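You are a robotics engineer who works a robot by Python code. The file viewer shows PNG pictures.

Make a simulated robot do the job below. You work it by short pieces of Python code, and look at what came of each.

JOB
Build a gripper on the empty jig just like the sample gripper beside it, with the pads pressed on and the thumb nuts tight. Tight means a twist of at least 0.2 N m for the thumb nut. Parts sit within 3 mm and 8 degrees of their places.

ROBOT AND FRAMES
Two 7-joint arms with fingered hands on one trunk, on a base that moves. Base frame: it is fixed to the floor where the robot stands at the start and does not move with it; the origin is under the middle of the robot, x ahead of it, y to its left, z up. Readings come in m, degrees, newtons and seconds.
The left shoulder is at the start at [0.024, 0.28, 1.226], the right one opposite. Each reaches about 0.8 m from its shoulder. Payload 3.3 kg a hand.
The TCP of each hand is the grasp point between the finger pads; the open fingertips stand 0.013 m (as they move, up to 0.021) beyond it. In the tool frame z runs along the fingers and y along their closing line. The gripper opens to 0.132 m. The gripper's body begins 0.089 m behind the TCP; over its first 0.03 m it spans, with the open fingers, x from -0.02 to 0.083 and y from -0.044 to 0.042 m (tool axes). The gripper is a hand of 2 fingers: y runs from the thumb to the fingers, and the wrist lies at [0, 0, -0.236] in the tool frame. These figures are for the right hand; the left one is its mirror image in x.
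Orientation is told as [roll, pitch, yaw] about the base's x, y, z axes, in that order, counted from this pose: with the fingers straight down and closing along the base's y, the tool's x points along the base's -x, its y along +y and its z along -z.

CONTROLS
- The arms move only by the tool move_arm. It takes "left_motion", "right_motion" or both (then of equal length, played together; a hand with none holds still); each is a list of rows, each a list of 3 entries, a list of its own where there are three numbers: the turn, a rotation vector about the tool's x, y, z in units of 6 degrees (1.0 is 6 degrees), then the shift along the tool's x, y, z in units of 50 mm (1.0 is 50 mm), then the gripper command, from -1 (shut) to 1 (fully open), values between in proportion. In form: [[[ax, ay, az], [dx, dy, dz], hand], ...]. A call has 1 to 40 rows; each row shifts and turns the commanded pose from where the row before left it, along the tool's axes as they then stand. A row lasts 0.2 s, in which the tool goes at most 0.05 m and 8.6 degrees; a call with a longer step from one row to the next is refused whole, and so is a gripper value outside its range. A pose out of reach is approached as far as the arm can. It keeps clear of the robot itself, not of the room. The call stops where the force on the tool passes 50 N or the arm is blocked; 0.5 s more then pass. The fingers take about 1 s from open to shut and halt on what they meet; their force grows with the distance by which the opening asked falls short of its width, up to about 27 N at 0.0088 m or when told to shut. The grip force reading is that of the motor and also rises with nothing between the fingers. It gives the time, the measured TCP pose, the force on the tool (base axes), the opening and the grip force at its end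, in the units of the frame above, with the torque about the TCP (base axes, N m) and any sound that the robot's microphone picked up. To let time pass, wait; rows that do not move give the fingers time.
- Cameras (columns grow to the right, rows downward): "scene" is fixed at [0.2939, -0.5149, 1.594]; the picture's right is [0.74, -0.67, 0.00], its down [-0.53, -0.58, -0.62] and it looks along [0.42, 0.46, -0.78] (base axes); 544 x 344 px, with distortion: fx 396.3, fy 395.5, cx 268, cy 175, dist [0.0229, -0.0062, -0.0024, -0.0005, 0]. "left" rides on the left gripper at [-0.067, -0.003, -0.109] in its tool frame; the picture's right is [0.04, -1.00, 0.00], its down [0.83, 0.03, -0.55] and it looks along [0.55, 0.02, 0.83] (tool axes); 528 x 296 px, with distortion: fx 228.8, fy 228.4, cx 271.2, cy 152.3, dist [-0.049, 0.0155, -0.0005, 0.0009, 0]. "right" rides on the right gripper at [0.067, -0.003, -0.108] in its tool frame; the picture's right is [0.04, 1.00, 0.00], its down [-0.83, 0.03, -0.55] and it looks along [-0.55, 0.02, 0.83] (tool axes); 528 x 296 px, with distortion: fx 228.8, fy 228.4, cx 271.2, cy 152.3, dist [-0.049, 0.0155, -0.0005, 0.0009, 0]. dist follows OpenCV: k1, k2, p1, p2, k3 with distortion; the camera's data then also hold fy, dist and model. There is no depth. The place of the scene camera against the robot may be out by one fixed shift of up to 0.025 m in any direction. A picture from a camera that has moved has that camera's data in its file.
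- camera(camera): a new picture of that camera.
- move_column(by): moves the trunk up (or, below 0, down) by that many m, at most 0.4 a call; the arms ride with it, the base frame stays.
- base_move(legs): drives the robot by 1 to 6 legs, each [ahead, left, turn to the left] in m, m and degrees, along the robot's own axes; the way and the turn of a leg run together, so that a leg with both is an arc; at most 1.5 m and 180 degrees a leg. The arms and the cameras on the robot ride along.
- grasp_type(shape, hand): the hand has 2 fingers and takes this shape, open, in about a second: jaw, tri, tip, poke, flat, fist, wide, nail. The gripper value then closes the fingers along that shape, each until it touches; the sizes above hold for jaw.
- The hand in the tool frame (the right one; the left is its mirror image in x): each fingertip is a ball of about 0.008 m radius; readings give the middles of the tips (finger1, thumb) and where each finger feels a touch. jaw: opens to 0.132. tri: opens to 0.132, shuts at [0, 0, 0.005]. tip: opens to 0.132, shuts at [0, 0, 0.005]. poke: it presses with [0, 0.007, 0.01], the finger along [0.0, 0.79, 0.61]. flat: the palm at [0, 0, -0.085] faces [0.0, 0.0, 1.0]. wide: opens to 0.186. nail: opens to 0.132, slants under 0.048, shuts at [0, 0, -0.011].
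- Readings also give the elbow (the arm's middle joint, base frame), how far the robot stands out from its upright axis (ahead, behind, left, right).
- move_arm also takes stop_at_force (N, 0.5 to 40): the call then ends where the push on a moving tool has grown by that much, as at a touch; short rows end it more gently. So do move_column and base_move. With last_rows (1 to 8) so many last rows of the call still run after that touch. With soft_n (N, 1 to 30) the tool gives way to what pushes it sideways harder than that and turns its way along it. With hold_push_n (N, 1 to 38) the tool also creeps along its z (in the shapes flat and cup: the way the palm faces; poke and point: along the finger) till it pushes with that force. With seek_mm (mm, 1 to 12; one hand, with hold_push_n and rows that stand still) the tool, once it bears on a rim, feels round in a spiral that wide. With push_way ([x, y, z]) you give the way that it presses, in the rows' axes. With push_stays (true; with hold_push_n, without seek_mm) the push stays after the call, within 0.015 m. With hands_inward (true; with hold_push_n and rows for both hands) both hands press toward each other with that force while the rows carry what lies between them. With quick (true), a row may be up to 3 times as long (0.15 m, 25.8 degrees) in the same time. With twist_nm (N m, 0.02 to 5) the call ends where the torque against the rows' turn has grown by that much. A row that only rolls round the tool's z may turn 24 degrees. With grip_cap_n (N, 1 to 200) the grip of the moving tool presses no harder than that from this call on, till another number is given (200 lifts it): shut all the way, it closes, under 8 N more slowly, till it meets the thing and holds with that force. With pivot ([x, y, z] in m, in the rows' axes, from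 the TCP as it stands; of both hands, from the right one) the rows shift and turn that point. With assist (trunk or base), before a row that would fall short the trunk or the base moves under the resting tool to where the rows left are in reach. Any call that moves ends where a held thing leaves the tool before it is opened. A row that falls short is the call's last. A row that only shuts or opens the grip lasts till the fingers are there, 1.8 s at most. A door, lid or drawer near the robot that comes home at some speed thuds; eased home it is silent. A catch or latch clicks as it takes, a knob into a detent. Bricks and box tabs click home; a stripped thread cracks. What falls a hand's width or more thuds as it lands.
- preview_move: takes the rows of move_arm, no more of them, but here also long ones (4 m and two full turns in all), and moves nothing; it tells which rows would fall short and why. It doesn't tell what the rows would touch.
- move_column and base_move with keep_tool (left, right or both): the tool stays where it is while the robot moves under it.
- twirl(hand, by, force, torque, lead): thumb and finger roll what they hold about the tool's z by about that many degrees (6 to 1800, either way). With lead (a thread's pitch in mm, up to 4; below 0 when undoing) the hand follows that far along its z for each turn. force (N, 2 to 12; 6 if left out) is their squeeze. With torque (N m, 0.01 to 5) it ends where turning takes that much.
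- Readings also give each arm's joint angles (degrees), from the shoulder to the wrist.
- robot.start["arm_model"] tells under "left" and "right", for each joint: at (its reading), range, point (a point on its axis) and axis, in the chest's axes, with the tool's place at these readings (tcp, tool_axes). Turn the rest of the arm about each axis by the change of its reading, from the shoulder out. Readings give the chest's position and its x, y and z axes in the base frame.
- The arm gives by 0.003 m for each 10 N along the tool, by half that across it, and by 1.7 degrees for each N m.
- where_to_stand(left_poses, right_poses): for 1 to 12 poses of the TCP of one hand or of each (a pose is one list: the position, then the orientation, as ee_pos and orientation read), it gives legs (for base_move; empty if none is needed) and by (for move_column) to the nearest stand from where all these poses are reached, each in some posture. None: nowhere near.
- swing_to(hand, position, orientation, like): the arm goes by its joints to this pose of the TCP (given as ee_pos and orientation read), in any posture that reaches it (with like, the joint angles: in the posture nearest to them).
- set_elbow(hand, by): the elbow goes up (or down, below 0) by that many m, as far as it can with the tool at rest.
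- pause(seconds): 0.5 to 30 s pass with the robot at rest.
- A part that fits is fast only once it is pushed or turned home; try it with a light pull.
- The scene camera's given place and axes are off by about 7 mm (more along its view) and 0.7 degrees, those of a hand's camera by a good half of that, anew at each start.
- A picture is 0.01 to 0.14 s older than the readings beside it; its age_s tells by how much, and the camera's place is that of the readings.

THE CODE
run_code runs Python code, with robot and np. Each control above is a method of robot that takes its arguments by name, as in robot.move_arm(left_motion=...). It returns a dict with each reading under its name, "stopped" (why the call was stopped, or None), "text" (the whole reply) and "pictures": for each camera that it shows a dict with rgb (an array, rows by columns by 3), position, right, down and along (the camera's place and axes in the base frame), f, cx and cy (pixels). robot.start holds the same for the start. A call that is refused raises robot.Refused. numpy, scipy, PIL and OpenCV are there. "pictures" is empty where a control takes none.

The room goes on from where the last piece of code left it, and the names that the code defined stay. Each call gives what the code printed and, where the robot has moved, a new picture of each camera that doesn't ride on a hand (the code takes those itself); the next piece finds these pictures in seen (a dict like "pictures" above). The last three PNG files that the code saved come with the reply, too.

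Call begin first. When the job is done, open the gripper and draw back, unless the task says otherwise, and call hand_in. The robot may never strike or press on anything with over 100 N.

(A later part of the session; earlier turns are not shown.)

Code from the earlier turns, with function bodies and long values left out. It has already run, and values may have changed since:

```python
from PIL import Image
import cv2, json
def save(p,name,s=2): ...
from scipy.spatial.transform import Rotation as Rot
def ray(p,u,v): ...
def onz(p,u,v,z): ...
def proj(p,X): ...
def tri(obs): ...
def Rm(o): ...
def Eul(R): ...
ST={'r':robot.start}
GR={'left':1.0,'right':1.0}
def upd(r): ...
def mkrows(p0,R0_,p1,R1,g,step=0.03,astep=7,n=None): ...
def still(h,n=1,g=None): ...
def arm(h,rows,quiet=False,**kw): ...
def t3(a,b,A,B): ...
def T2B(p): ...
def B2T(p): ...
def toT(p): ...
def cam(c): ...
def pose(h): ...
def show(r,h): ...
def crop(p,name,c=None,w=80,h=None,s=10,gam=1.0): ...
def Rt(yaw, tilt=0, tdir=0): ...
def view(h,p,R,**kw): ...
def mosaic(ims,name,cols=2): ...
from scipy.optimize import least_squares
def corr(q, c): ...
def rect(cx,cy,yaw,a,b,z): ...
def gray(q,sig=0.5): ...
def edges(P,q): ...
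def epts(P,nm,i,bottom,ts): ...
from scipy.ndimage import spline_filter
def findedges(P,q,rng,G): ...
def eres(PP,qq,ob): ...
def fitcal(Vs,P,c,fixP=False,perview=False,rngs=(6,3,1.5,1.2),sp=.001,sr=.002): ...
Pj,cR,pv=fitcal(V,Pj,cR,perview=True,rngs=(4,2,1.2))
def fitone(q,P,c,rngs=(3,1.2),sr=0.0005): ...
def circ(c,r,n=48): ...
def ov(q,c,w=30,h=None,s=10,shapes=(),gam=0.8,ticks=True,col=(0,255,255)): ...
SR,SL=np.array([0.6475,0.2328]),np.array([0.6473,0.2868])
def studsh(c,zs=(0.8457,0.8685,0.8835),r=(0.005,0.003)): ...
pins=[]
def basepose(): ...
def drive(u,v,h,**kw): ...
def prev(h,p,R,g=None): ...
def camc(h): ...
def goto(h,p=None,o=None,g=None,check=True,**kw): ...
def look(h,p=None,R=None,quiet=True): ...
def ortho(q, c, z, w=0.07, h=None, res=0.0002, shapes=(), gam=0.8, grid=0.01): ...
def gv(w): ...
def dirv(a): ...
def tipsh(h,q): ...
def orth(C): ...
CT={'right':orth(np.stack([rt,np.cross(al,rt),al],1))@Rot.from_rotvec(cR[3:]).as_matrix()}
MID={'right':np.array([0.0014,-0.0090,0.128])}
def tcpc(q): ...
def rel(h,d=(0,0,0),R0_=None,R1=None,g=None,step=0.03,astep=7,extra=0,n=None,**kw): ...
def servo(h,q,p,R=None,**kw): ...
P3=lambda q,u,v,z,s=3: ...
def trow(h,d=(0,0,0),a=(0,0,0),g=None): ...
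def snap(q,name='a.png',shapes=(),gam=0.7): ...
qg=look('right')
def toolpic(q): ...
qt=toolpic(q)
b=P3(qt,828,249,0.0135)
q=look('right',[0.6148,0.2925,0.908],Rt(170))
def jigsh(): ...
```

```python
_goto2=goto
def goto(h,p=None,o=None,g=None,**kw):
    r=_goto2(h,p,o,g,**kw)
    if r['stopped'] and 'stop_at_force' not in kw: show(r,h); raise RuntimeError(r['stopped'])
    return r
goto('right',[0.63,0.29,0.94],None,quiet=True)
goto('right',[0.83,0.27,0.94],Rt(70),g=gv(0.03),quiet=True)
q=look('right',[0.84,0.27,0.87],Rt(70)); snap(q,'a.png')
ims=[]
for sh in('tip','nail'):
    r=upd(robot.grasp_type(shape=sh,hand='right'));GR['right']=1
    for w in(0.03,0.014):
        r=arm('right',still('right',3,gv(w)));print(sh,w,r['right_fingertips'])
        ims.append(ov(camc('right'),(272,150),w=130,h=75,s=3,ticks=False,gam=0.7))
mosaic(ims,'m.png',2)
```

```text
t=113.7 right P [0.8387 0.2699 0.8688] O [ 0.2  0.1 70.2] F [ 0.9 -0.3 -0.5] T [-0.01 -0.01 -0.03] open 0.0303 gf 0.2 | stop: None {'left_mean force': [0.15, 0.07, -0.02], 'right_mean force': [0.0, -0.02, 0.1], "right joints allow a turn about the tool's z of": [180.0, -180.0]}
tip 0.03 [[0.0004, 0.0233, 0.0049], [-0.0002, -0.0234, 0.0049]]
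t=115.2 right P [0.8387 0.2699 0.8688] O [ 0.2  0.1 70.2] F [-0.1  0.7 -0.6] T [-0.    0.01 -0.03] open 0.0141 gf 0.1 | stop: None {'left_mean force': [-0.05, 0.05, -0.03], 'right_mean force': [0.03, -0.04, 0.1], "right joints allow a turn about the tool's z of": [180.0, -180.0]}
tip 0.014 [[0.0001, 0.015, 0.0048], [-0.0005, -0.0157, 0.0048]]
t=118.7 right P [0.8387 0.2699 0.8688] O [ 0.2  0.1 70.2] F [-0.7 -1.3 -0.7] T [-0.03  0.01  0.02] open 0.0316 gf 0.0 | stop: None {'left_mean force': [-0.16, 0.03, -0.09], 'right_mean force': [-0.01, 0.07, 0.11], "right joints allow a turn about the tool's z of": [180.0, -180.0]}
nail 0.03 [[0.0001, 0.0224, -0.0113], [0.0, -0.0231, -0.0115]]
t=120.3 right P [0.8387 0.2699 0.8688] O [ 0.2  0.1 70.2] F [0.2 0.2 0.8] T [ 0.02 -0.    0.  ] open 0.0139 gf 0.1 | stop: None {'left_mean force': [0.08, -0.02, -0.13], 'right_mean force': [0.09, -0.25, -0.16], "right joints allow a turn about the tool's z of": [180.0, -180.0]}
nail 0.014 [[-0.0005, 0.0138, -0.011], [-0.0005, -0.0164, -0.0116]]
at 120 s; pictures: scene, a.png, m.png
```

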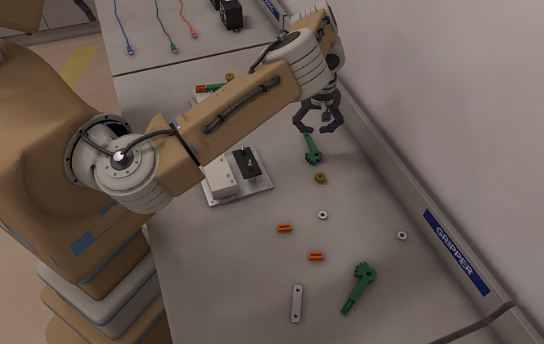

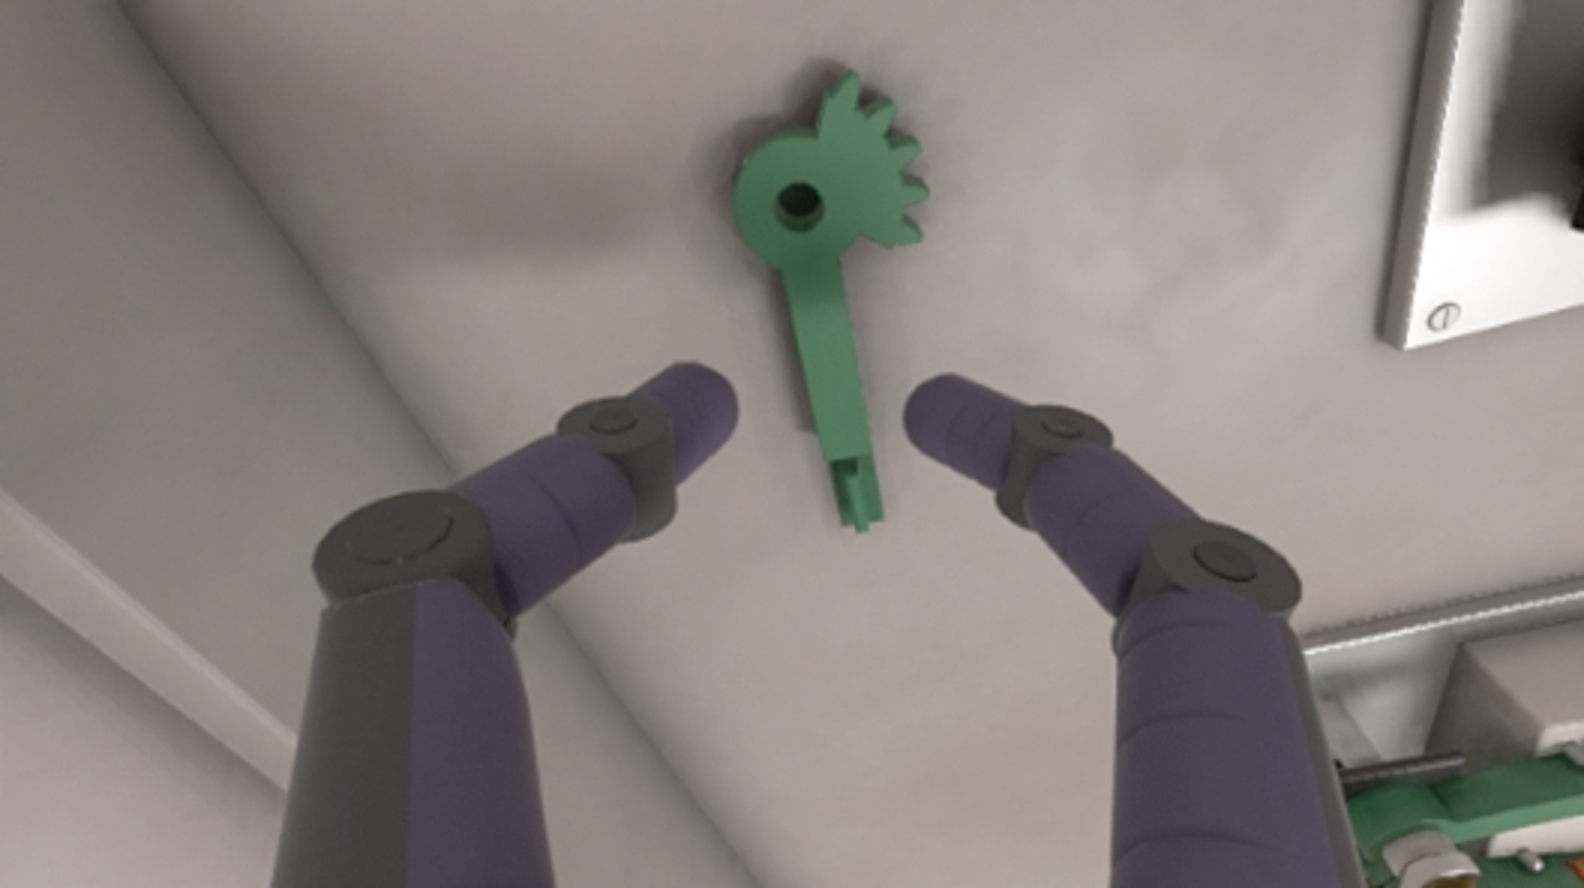

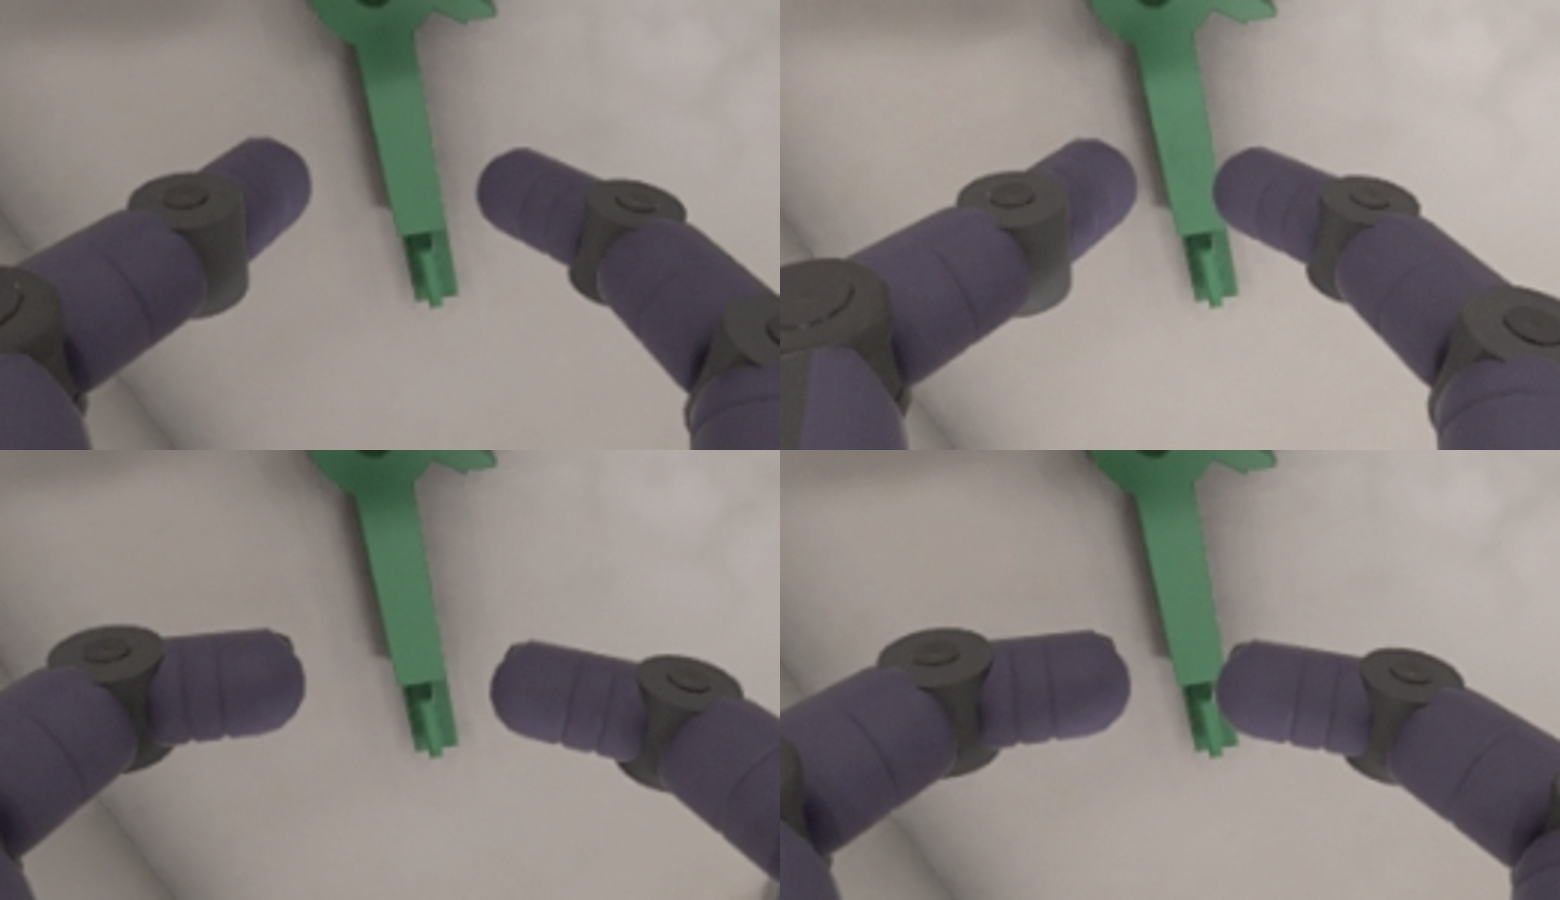

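```python
ZT=0.802
hole=P3(q,800,207,0.814);end=(P3(q,827,460,0.814)+P3(q,872,456,0.814))/2
a2=np.degrees(np.arctan2(*(end-hole)[1::-1]));print(hole,end,np.linalg.norm(end-hole),a2)
G2=hole+dirv(a2)*0.032
servo('right',q,[G2[0],G2[1],0.822],Rt(a2),g=gv(0.026),step=0.015)
q=look('right');snap(q);print(tcpc(q)[0],q['tp'])
```

```text
[0.8349 0.2451 0.814 ] [0.8428 0.3151 0.814 ] 0.07043448497390142 83.58948774926262
servo d(mm) [  0.5   6.7 -47.7]
t=121.5 right P [0.8403 0.2785 0.8214] O [ 0.1  0.  83.7] F [-0.9 -0.4 -1.4] T [-0.01  0.03  0.02] open 0.0246 gf 0.1 | stop: None {"right joints allow a turn about the tool's z of": [200.0, -170.0]}
[0.8392 0.28   0.8233] [0.8405 0.2784 0.8217]
at 122 s; pictures: scene, a.png
```

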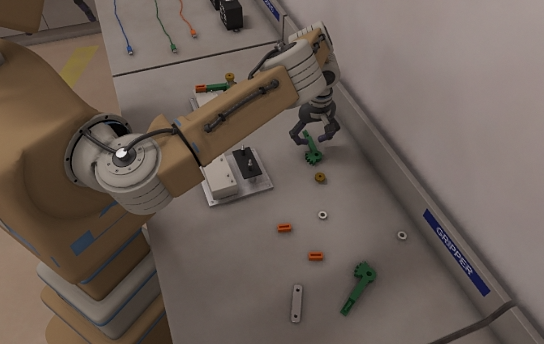

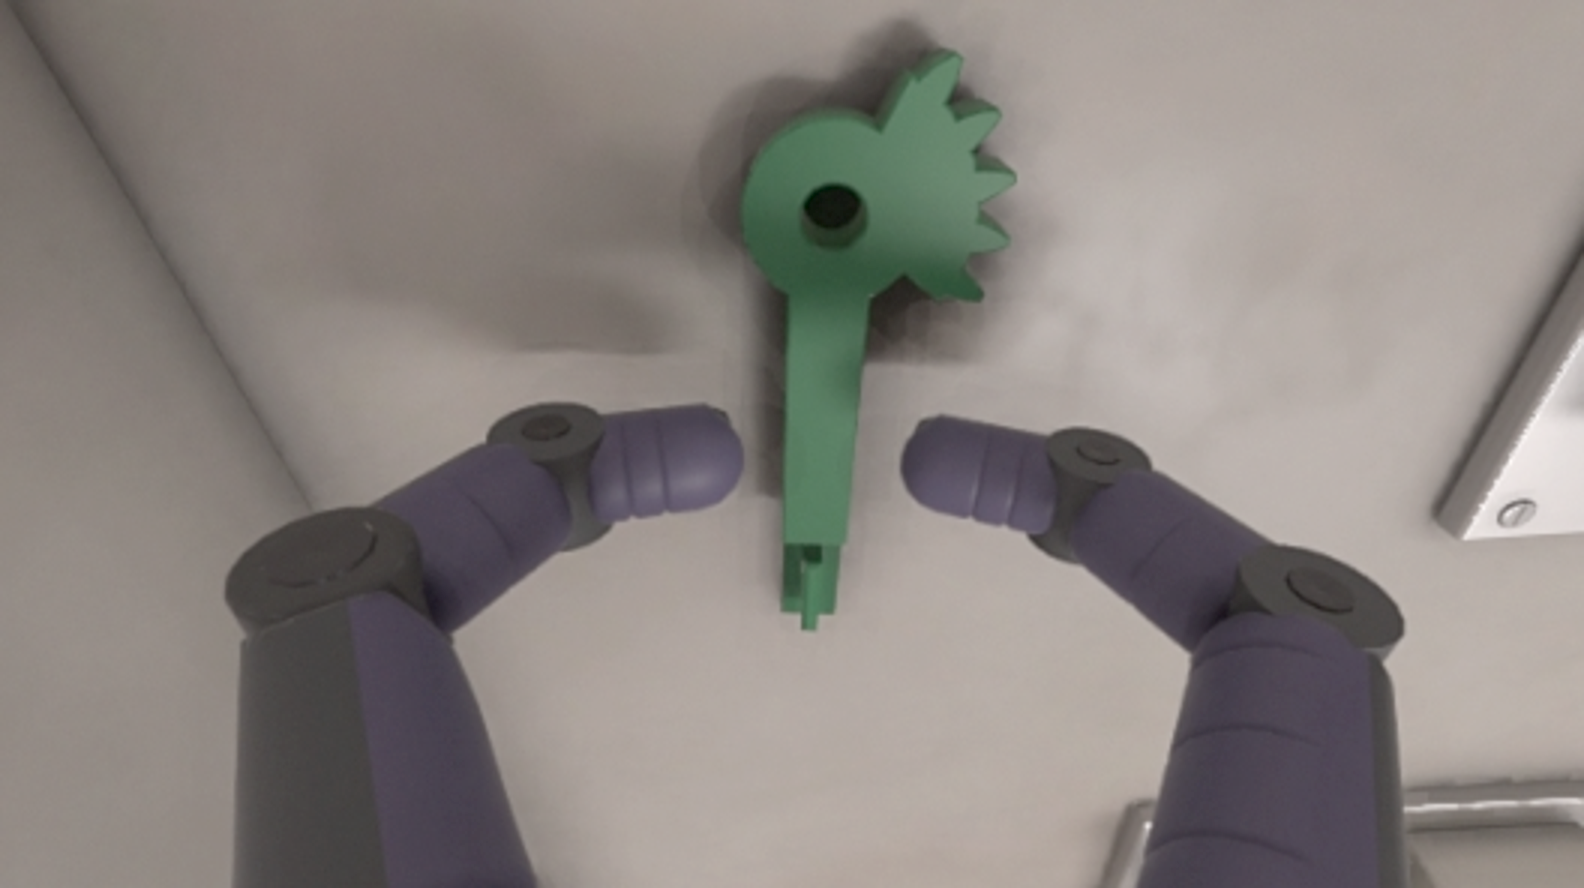

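```python
hole=P3(q,834,217,0.814);p0,R0_=tcpc(q);print('grip dist',np.linalg.norm((hole-p0)[:2]))
d=-dirv(a2)*0.0015
rel('right',[d[0],d[1],-0.014],step=0.005,quiet=True)
r=rel('right',[0,0,-0.016],step=0.0015,stop_at_force=3)
q1=look('right');print(tcpc(q1)[0])
r=arm('right',still('right',8,-1),grip_cap_n=6,hold_push_n=3);print(r['right_fingertips'])
qg=look('right')
r=rel('right',[0,0,0.012],step=0.004)
q2=look('right');print(ST['r']['right_fingertips']);show(ST['r'],'right')
upd(robot.pause(seconds=6));q3=camc('right');print(ST['r']['right_fingertips']);show(ST['r'],'right')
mosaic([ov(x,(280,125),w=100,h=105,s=4,ticks=True,gam=0.7) for x in(q1,qg,q2,q3)],'m.png',2)
```

```text
grip dist 0.034205127944534834
t=125.6 right P [0.8396 0.2782 0.7957] O [ 0.1  0.  83.5] F [-0.8 -0.7  1.6] T [ 0.02 -0.05  0.  ] open 0.0256 gf 0.1 | stop: stopped in row 10 (right hand): the force on the tool changed by as much as was asked; the commanded pose now lies on the row's line, as far along as the tool got {'right_touch': [None, [-0.0001, -0.0211, -0.0035]], "right joints allow a turn about the tool's z of": [200.0, -170.0], 'stopped in row 10 (right hand)': "the force on the tool changed by as much as was asked; the commanded pose now lies on the row's line, as far along as the tool got"}
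[0.8405 0.2799 0.7983]
t=128.7 right P [0.8398 0.2785 0.7956] O [ 0.  -0.1 83.5] F [1.5 0.5 3. ] T [-0.02 -0.05 -0.01] open 0.0111 gf 5.8 | stop: None {'left_mean force': [-0.12, 0.09, 0.0], 'right_mean force': [0.51, -0.24, 2.39], 'right_touch': [[0.0006, 0.0071, -0.01], [0.0009, -0.0104, -0.0093]], "right joints allow a turn about the tool's z of": [200.0, -170.0]}
[[-0.0003, 0.0119, -0.0115], [-0.0003, -0.0151, -0.0119]]
t=130.2 right P [0.8416 0.279  0.8063] O [ 0.1  0.  83.5] F [-0.1 -0.4  0.4] T [0.02 0.01 0.  ] open 0.0108 gf 5.7 | stop: None {'right_touch': [[-0.0004, 0.0062, -0.0115], [-0.0002, -0.0082, -0.0112]], "right joints allow a turn about the tool's z of": [200.0, -170.0]}
[[0.0002, 0.0118, -0.0111], [-0.0004, -0.0144, -0.0122]]
t=130.7 right P [0.8416 0.2789 0.8062] O [ 0.1  0.  83.5] F [-0.   0.6  0.2] T [ 0.01  0.01 -0.02] open 0.0108 gf 6.5 | stop: None {'left_mean force': [-0.27, -0.31, -0.26], 'right_mean force': [0.02, 0.32, -0.27], 'right_touch': [[-0.0002, 0.0059, -0.0113], [0.0005, -0.0089, -0.0117]]}
[[0.0002, 0.0118, -0.0111], [-0.0004, -0.0144, -0.0122]]
t=136.7 right P [0.8417 0.2789 0.8061] O [ 0.1  0.  83.5] F [ 0.  -0.1  0.3] T [ 0.01 -0.01 -0.02] open 0.0108 gf 5.9 | stop: None {'left_mean force': [-0.02, 0.05, -0.09], 'right_mean force': [0.05, -0.12, -0.33], 'right_touch': [[-0.0006, 0.0059, -0.0103], [-0.0001, -0.0078, -0.0128]]}
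at 137 s; pictures: scene, m.png
```

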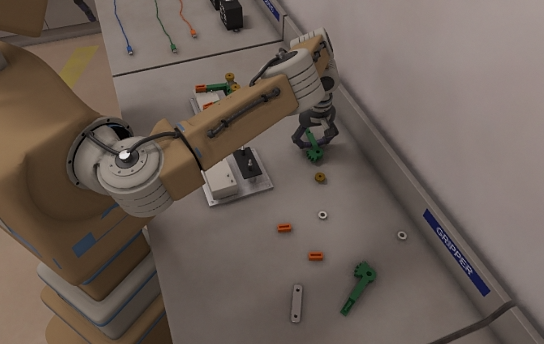

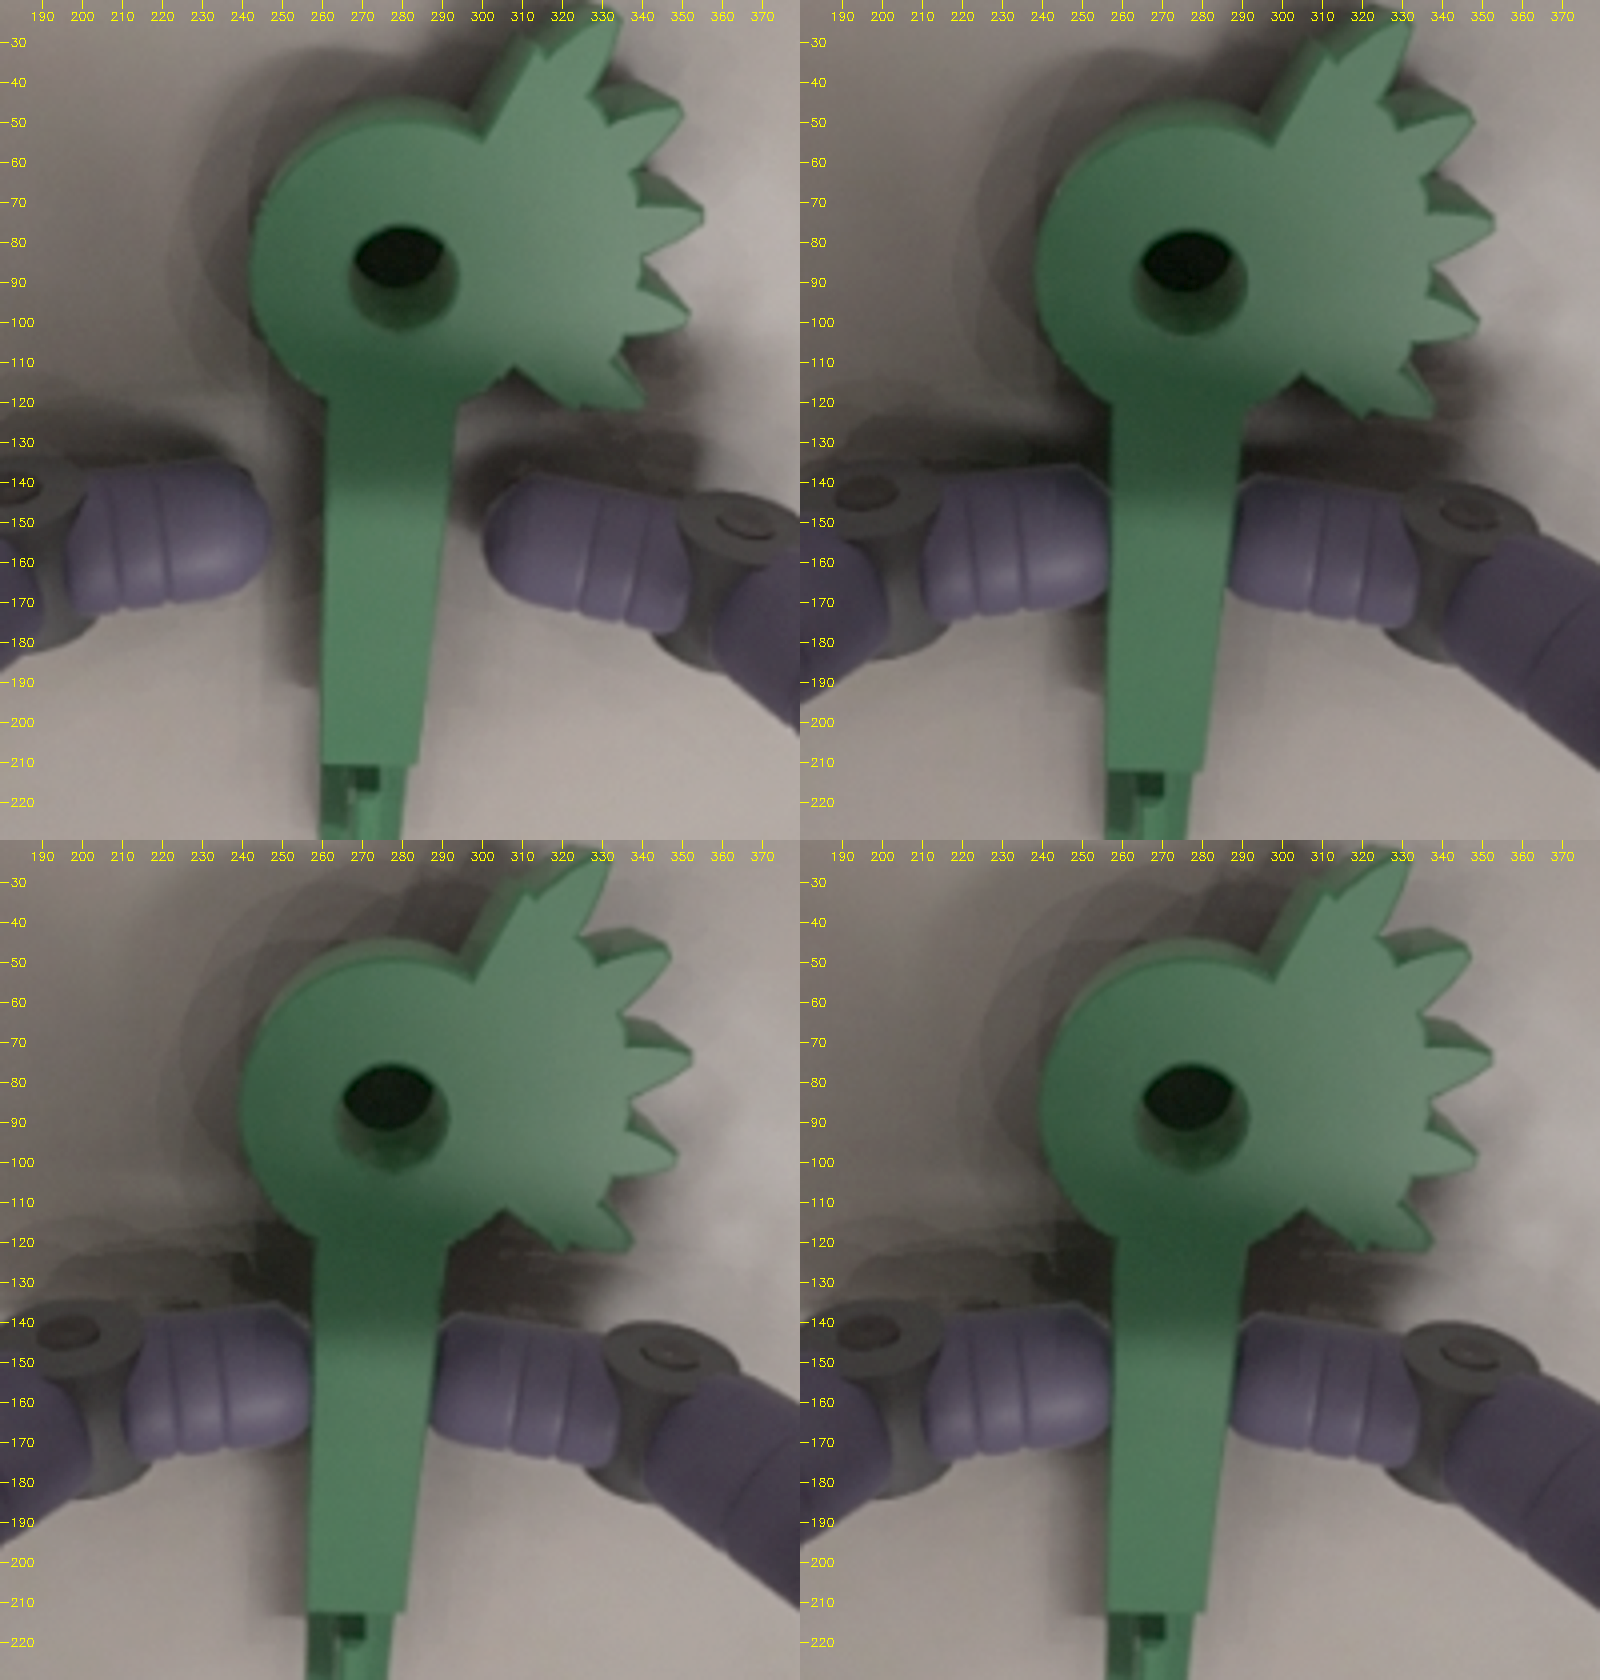

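```python
R0_=pose('right')[1]
rows=[trow('right',(0,0,-0.006))]*2+[trow('right',(0,0.004,0),(0,0,-6))]*3+[trow('right',(0,-0.004,0),(0,0,6))]*3+[trow('right',(0.015,0,0))]+[trow('right',(-0.015,0,0))]+[trow('right',(0,0,0.006))]
r=arm('right',rows)
q4=look('right');print(ST['r']['right_fingertips'])
mosaic([ov(x,(280,140),w=100,h=115,s=4,ticks=True,gam=0.7) for x in(q3,q4)],'m.png',2)
```

```text
t=139.3 right P [0.8422 0.2791 0.8135] O [-0.1 -0.1 83.2] F [-0.2  0.3 -0.5] T [0.02 0.02 0.  ] open 0.0108 gf 6.4 | stop: None {'right_touch': [[0.0006, 0.0061, -0.0106], [0.0003, -0.0084, -0.0121]], "right joints allow a turn about the tool's z of": [200.0, -170.0]}
[[0.0002, 0.0118, -0.0111], [-0.0004, -0.0144, -0.0122]]
at 140 s; pictures: scene, m.png
```

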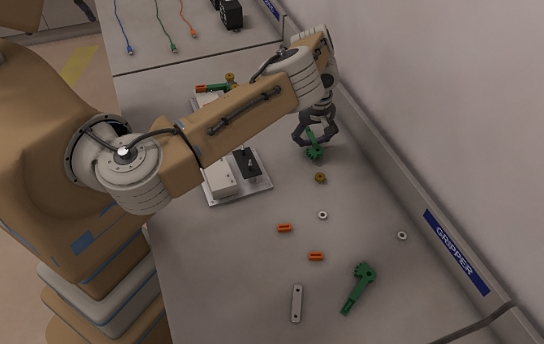

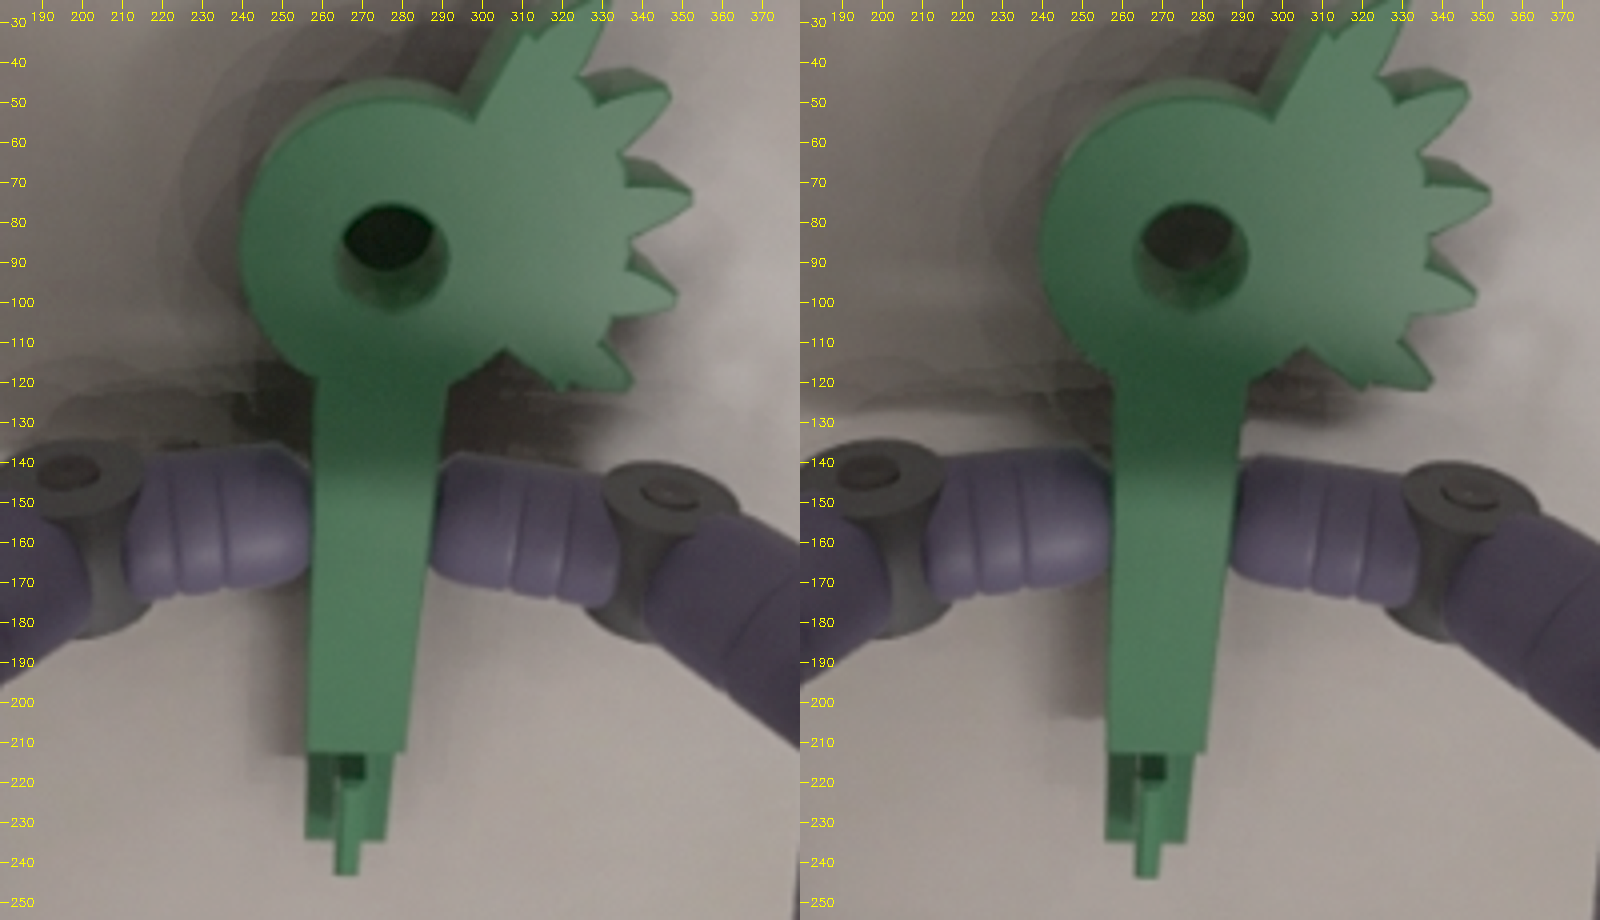

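```python
qt=toolpic(q4)
for z in(-0.0155,-0.015): print(onz(qt,277.7,89,z),onz(qt,263.3,89,z),onz(qt,292,89,z),'end',onz(qt,256.3,212.5,z-0.001),onz(qt,281,212.5,z-0.001))
goto('right',[0.80,0.285,0.83],Rt(170),step=0.012,astep=4,quiet=True)
goto('right',[0.78,0.288,0.895],None,step=0.01,quiet=True)
q=camc('right')
goto('right',[0.6148,0.2925,0.895],Rt(170),step=0.01)
q=look('right');snap(q,shapes=jigsh())
```

```text
[ 0.0336 -0.0003 -0.0155] [ 0.0334 -0.0061 -0.0155] [ 0.0339  0.0055 -0.0155] end [-0.0386 -0.0083 -0.0165] [-0.038   0.0059 -0.0165]
[ 0.0334 -0.0002 -0.015 ] [ 0.0332 -0.0061 -0.015 ] [ 0.0337  0.0056 -0.015 ] end [-0.0391 -0.0084 -0.016 ] [-0.0385  0.0059 -0.016 ]
t=151.0 right P [0.615  0.2915 0.896 ] O [ -0.1  -0.1 170. ] F [-0.5 -0.1  0.6] T [0.01 0.03 0.01] open 0.0108 gf 6.2 | stop: None {'right_touch': [[-0.0003, 0.0062, -0.0111], [-0.0001, -0.0081, -0.0116]], "right joints allow a turn about the tool's z of": [210.0, -130.0]}
at 151 s; pictures: scene, a.png
```

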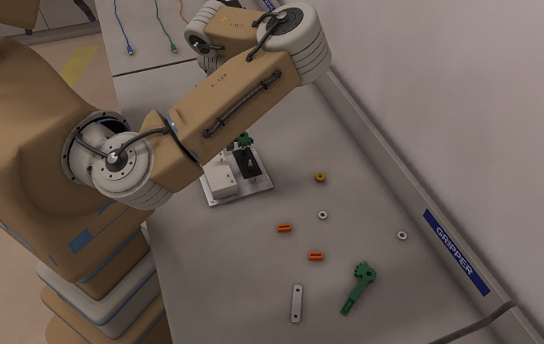

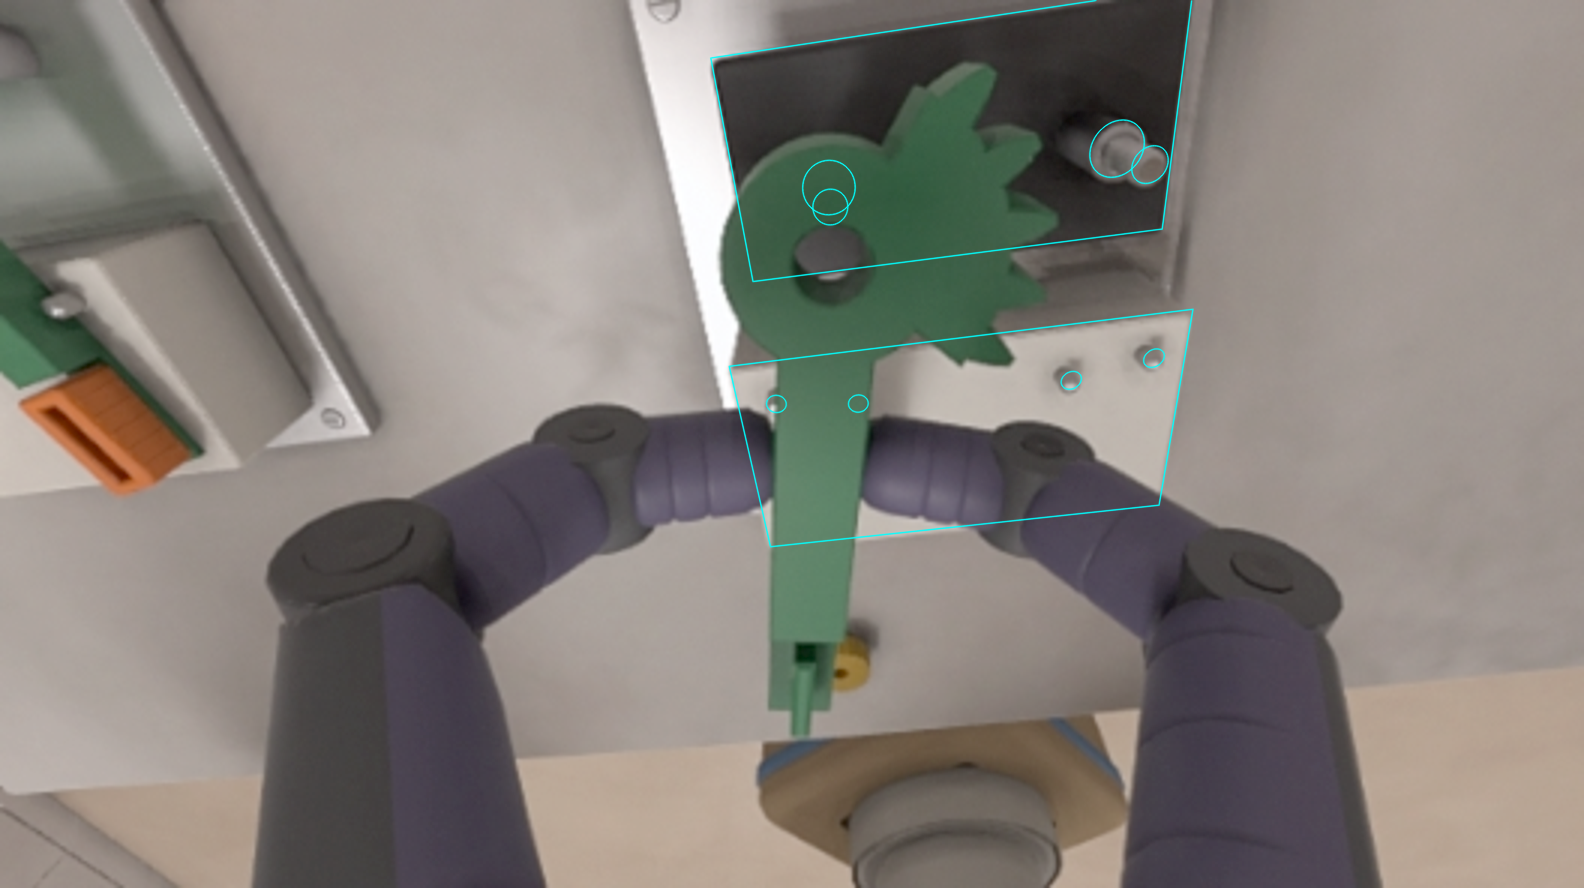

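```python
def colmask(q):
    a=np.asarray(q['rgb']).astype(float);s=a.sum(2)+1
    green=(a[...,1]-a[...,0])/s>0.02
    orange=(a[...,0]-a[...,2])/s>0.12
    purple=((a[...,2]-a[...,1])/s>0.015)&(s<400)
    m=green|orange|purple
    return m
def fitjig(q,rngs=(3,1.5,1.0),sr=0.0015,excl=(),ret=False,use=None):
    G0=gray(q);G=spline_filter(G0);x=np.zeros(6)
    m=colmask(q)
    m[128:]|=(G0[128:]<75)&HANDM[128:]
    for (u0,v0,u1,v1) in excl: m[v0:v1,u0:u1]=True
    m=cv2.dilate(cv2.morphologyEx(m.astype(np.uint8),cv2.MORPH_OPEN,np.ones((3,3))),np.ones((7,7)))>0
    for rng in rngs:
        ob=findedges(Pj,corr(q,x),rng,G)
        ob=ob[~m[np.round(ob[:,5]).astype(int),np.round(ob[:,4]).astype(int)]]
        if use: ob=ob[[int(o[0]+o[1]) in use for o in ob]]
        f=lambda x: np.r_[eres(Pj,corr(q,x),ob),x[:3]/0.002*0.3,x[3:]/sr*0.5]
        s=least_squares(f,x,x_scale=0.001,loss='soft_l1',f_scale=0.2,max_nfev=25);x=s.x
    qq=corr(q,x);e=s.fun[:-6]
    print('fit n',np.bincount((ob[:,0]+ob[:,1]).astype(int),minlength=8),'res',round(float(np.median(abs(e))*1.48),2),'shift mm',((qq['position']-q['position'])*1000).round(1),'rot',np.degrees(x[3:]).round(2))
    return qq
HANDM=np.ones((296,528),bool)
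def t2w(q,X):
    p,R=tcpc(q);return p+np.array(X)@R.T
qq=fitjig(q)
HT=onz(toolpic(q),277.7,88.7,-0.0175);ET=(onz(toolpic(q),256.3,213,-0.0185)+onz(toolpic(q),281,213,-0.0185))/2
def fingerstate(qq,S,ang):
    hw,ew=t2w(qq,HT),t2w(qq,ET);a=np.degrees(np.arctan2(*(ew-hw)[1::-1]))%360
    print('hole',hw,'err mm',((hw[:2]-S)*1000).round(2),'ang',round(a,2),'tcp',tcpc(qq)[0],Eul(tcpc(qq)[1]).round(2));return hw,a
def align(qq,S,ang,dz=0,**kw):
    hw,a=fingerstate(qq,S,ang);p,R=tcpc(qq)
    Rz=Rot.from_euler('z',ang-a,degrees=True).as_matrix()
    pn=np.r_[S,hw[2]]+Rz@(p-hw)+[0,0,dz]
    return servo(qq['name'],qq,pn,Rz@R,**kw)
print(HT,ET,np.linalg.norm(HT-ET))
align(qq,SL,170.0,dz=-0.010,step=0.004)
q=look('right');qq=fitjig(q);fingerstate(qq,SL,170)
Image.fromarray(ov(qq,(300,100),w=110,h=80,s=7,shapes=jigsh(),gam=0.7)).save('a.png')
```

```text
fit n [13  8  7  3 12  6  0  3] res 0.16 shift mm [ 0.7  0.5 -0.8] rot [-0.    0.29 -0.04]
[ 0.0344 -0.0004 -0.0175] [-0.0364 -0.0013 -0.0185] 0.0708238256336213
hole [0.6478 0.2869 0.9151] err mm [0.55 0.07] ang 169.36 tcp [0.6139 0.2924 0.8977] [  0.12  -0.09 170.11]
servo d(mm) [ -0.6  -0.4 -10. ]
t=152.4 right P [0.6137 0.2908 0.8874] O [  0.2   0.2 171. ] F [ 0.  -0.1 -0.2] T [0.02 0.03 0.  ] open 0.0108 gf 5.8 | stop: None {'right_touch': [[0.0002, 0.0057, -0.0109], [0.0002, -0.0077, -0.0121]], "right joints allow a turn about the tool's z of": [210.0, -130.0]}
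fit n [13  8  7  4 11  7  3  5] res 0.23 shift mm [ 0.9  0.3 -0.2] rot [-0.01  0.08 -0.  ]
hole [0.6464 0.2868 0.906 ] err mm [-0.95 -0.05] ang 170.37 tcp [0.6124 0.2916 0.8883] [  0.18   0.28 171.12]
at 153 s; pictures: scene, a.png
```

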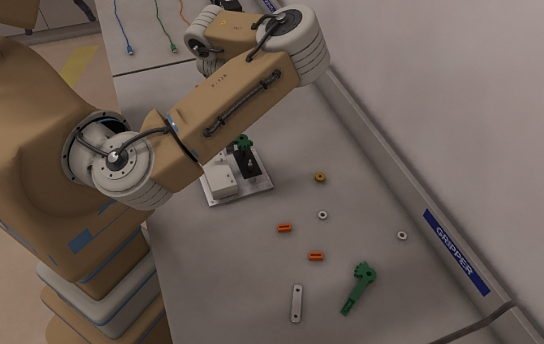

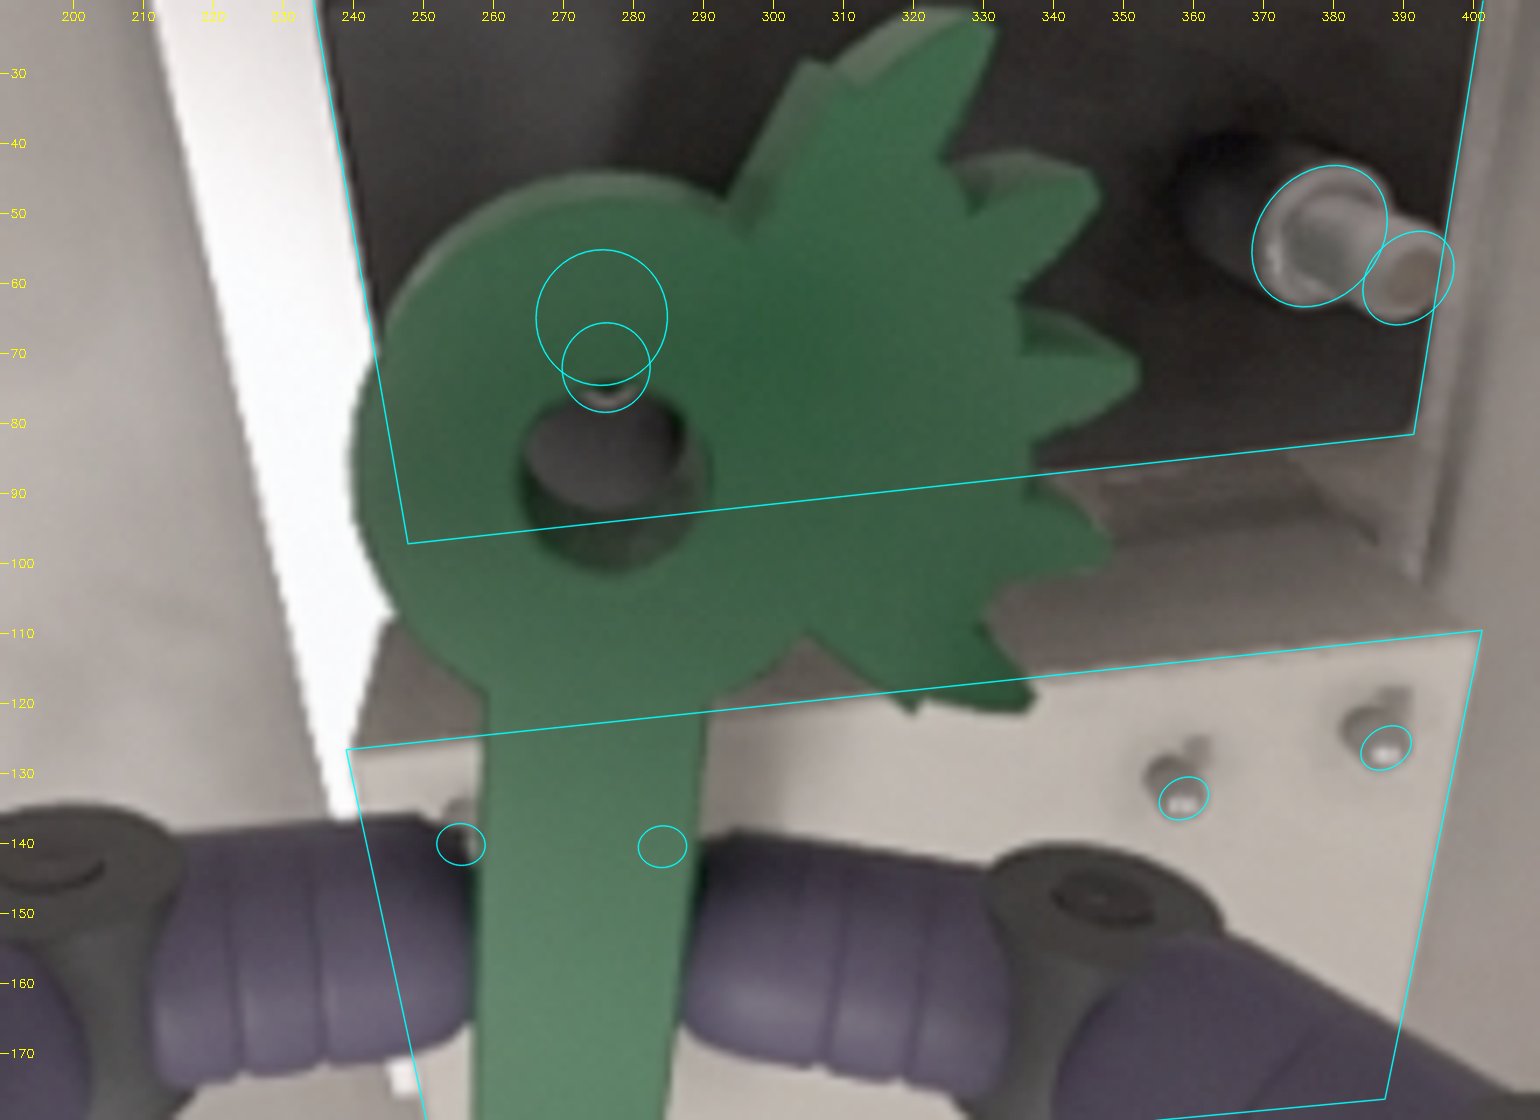

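```python
align(qq,SL,170.0,dz=-0.002,step=0.004,quiet=True)
rel('right',[0,0,-0.0175],step=0.003,stop_at_force=2)
q=look('right');qq=fitjig(q);fingerstate(qq,SL,170)
def holesh(qq,zs=(-0.0175,-0.0037),r=0.0055): return [t2w(qq,circ([HT[0],HT[1],z],r)) for z in zs]
Image.fromarray(ov(qq,(300,100),w=110,h=80,s=7,shapes=jigsh()+holesh(qq),gam=0.7)).save('a.png')
Image.fromarray(ov(qq,(278,88),w=25,h=25,s=20,shapes=[],gam=0.6)).save('b.png')
```

```text
hole [0.6464 0.2868 0.906 ] err mm [-0.95 -0.05] ang 170.37 tcp [0.6124 0.2916 0.8883] [  0.18   0.28 171.12]
servo d(mm) [ 1.   0.3 -2. ]
t=155.0 right P [0.6151 0.2905 0.8693] O [  0.4   0.2 170.5] F [-0.4 -0.6 -0.6] T [ 0.   -0.01  0.01] open 0.0108 gf 6.8 | stop: None {'right_touch': [[-0.0002, 0.0066, -0.0104], [-0.0001, -0.0076, -0.0123]], "right joints allow a turn about the tool's z of": [210.0, -130.0]}
fit n [10  9  7  4  9  6  4  7] res 0.21 shift mm [-0.9  0.3 -0.5] rot [ 0.01  0.04 -0.01]
hole [0.6472 0.2858 0.8872] err mm [-0.08 -0.99] ang 169.86 tcp [0.6133 0.291  0.8695] [  0.3    0.31 170.62]
at 156 s; pictures: scene, a.png, b.png
```

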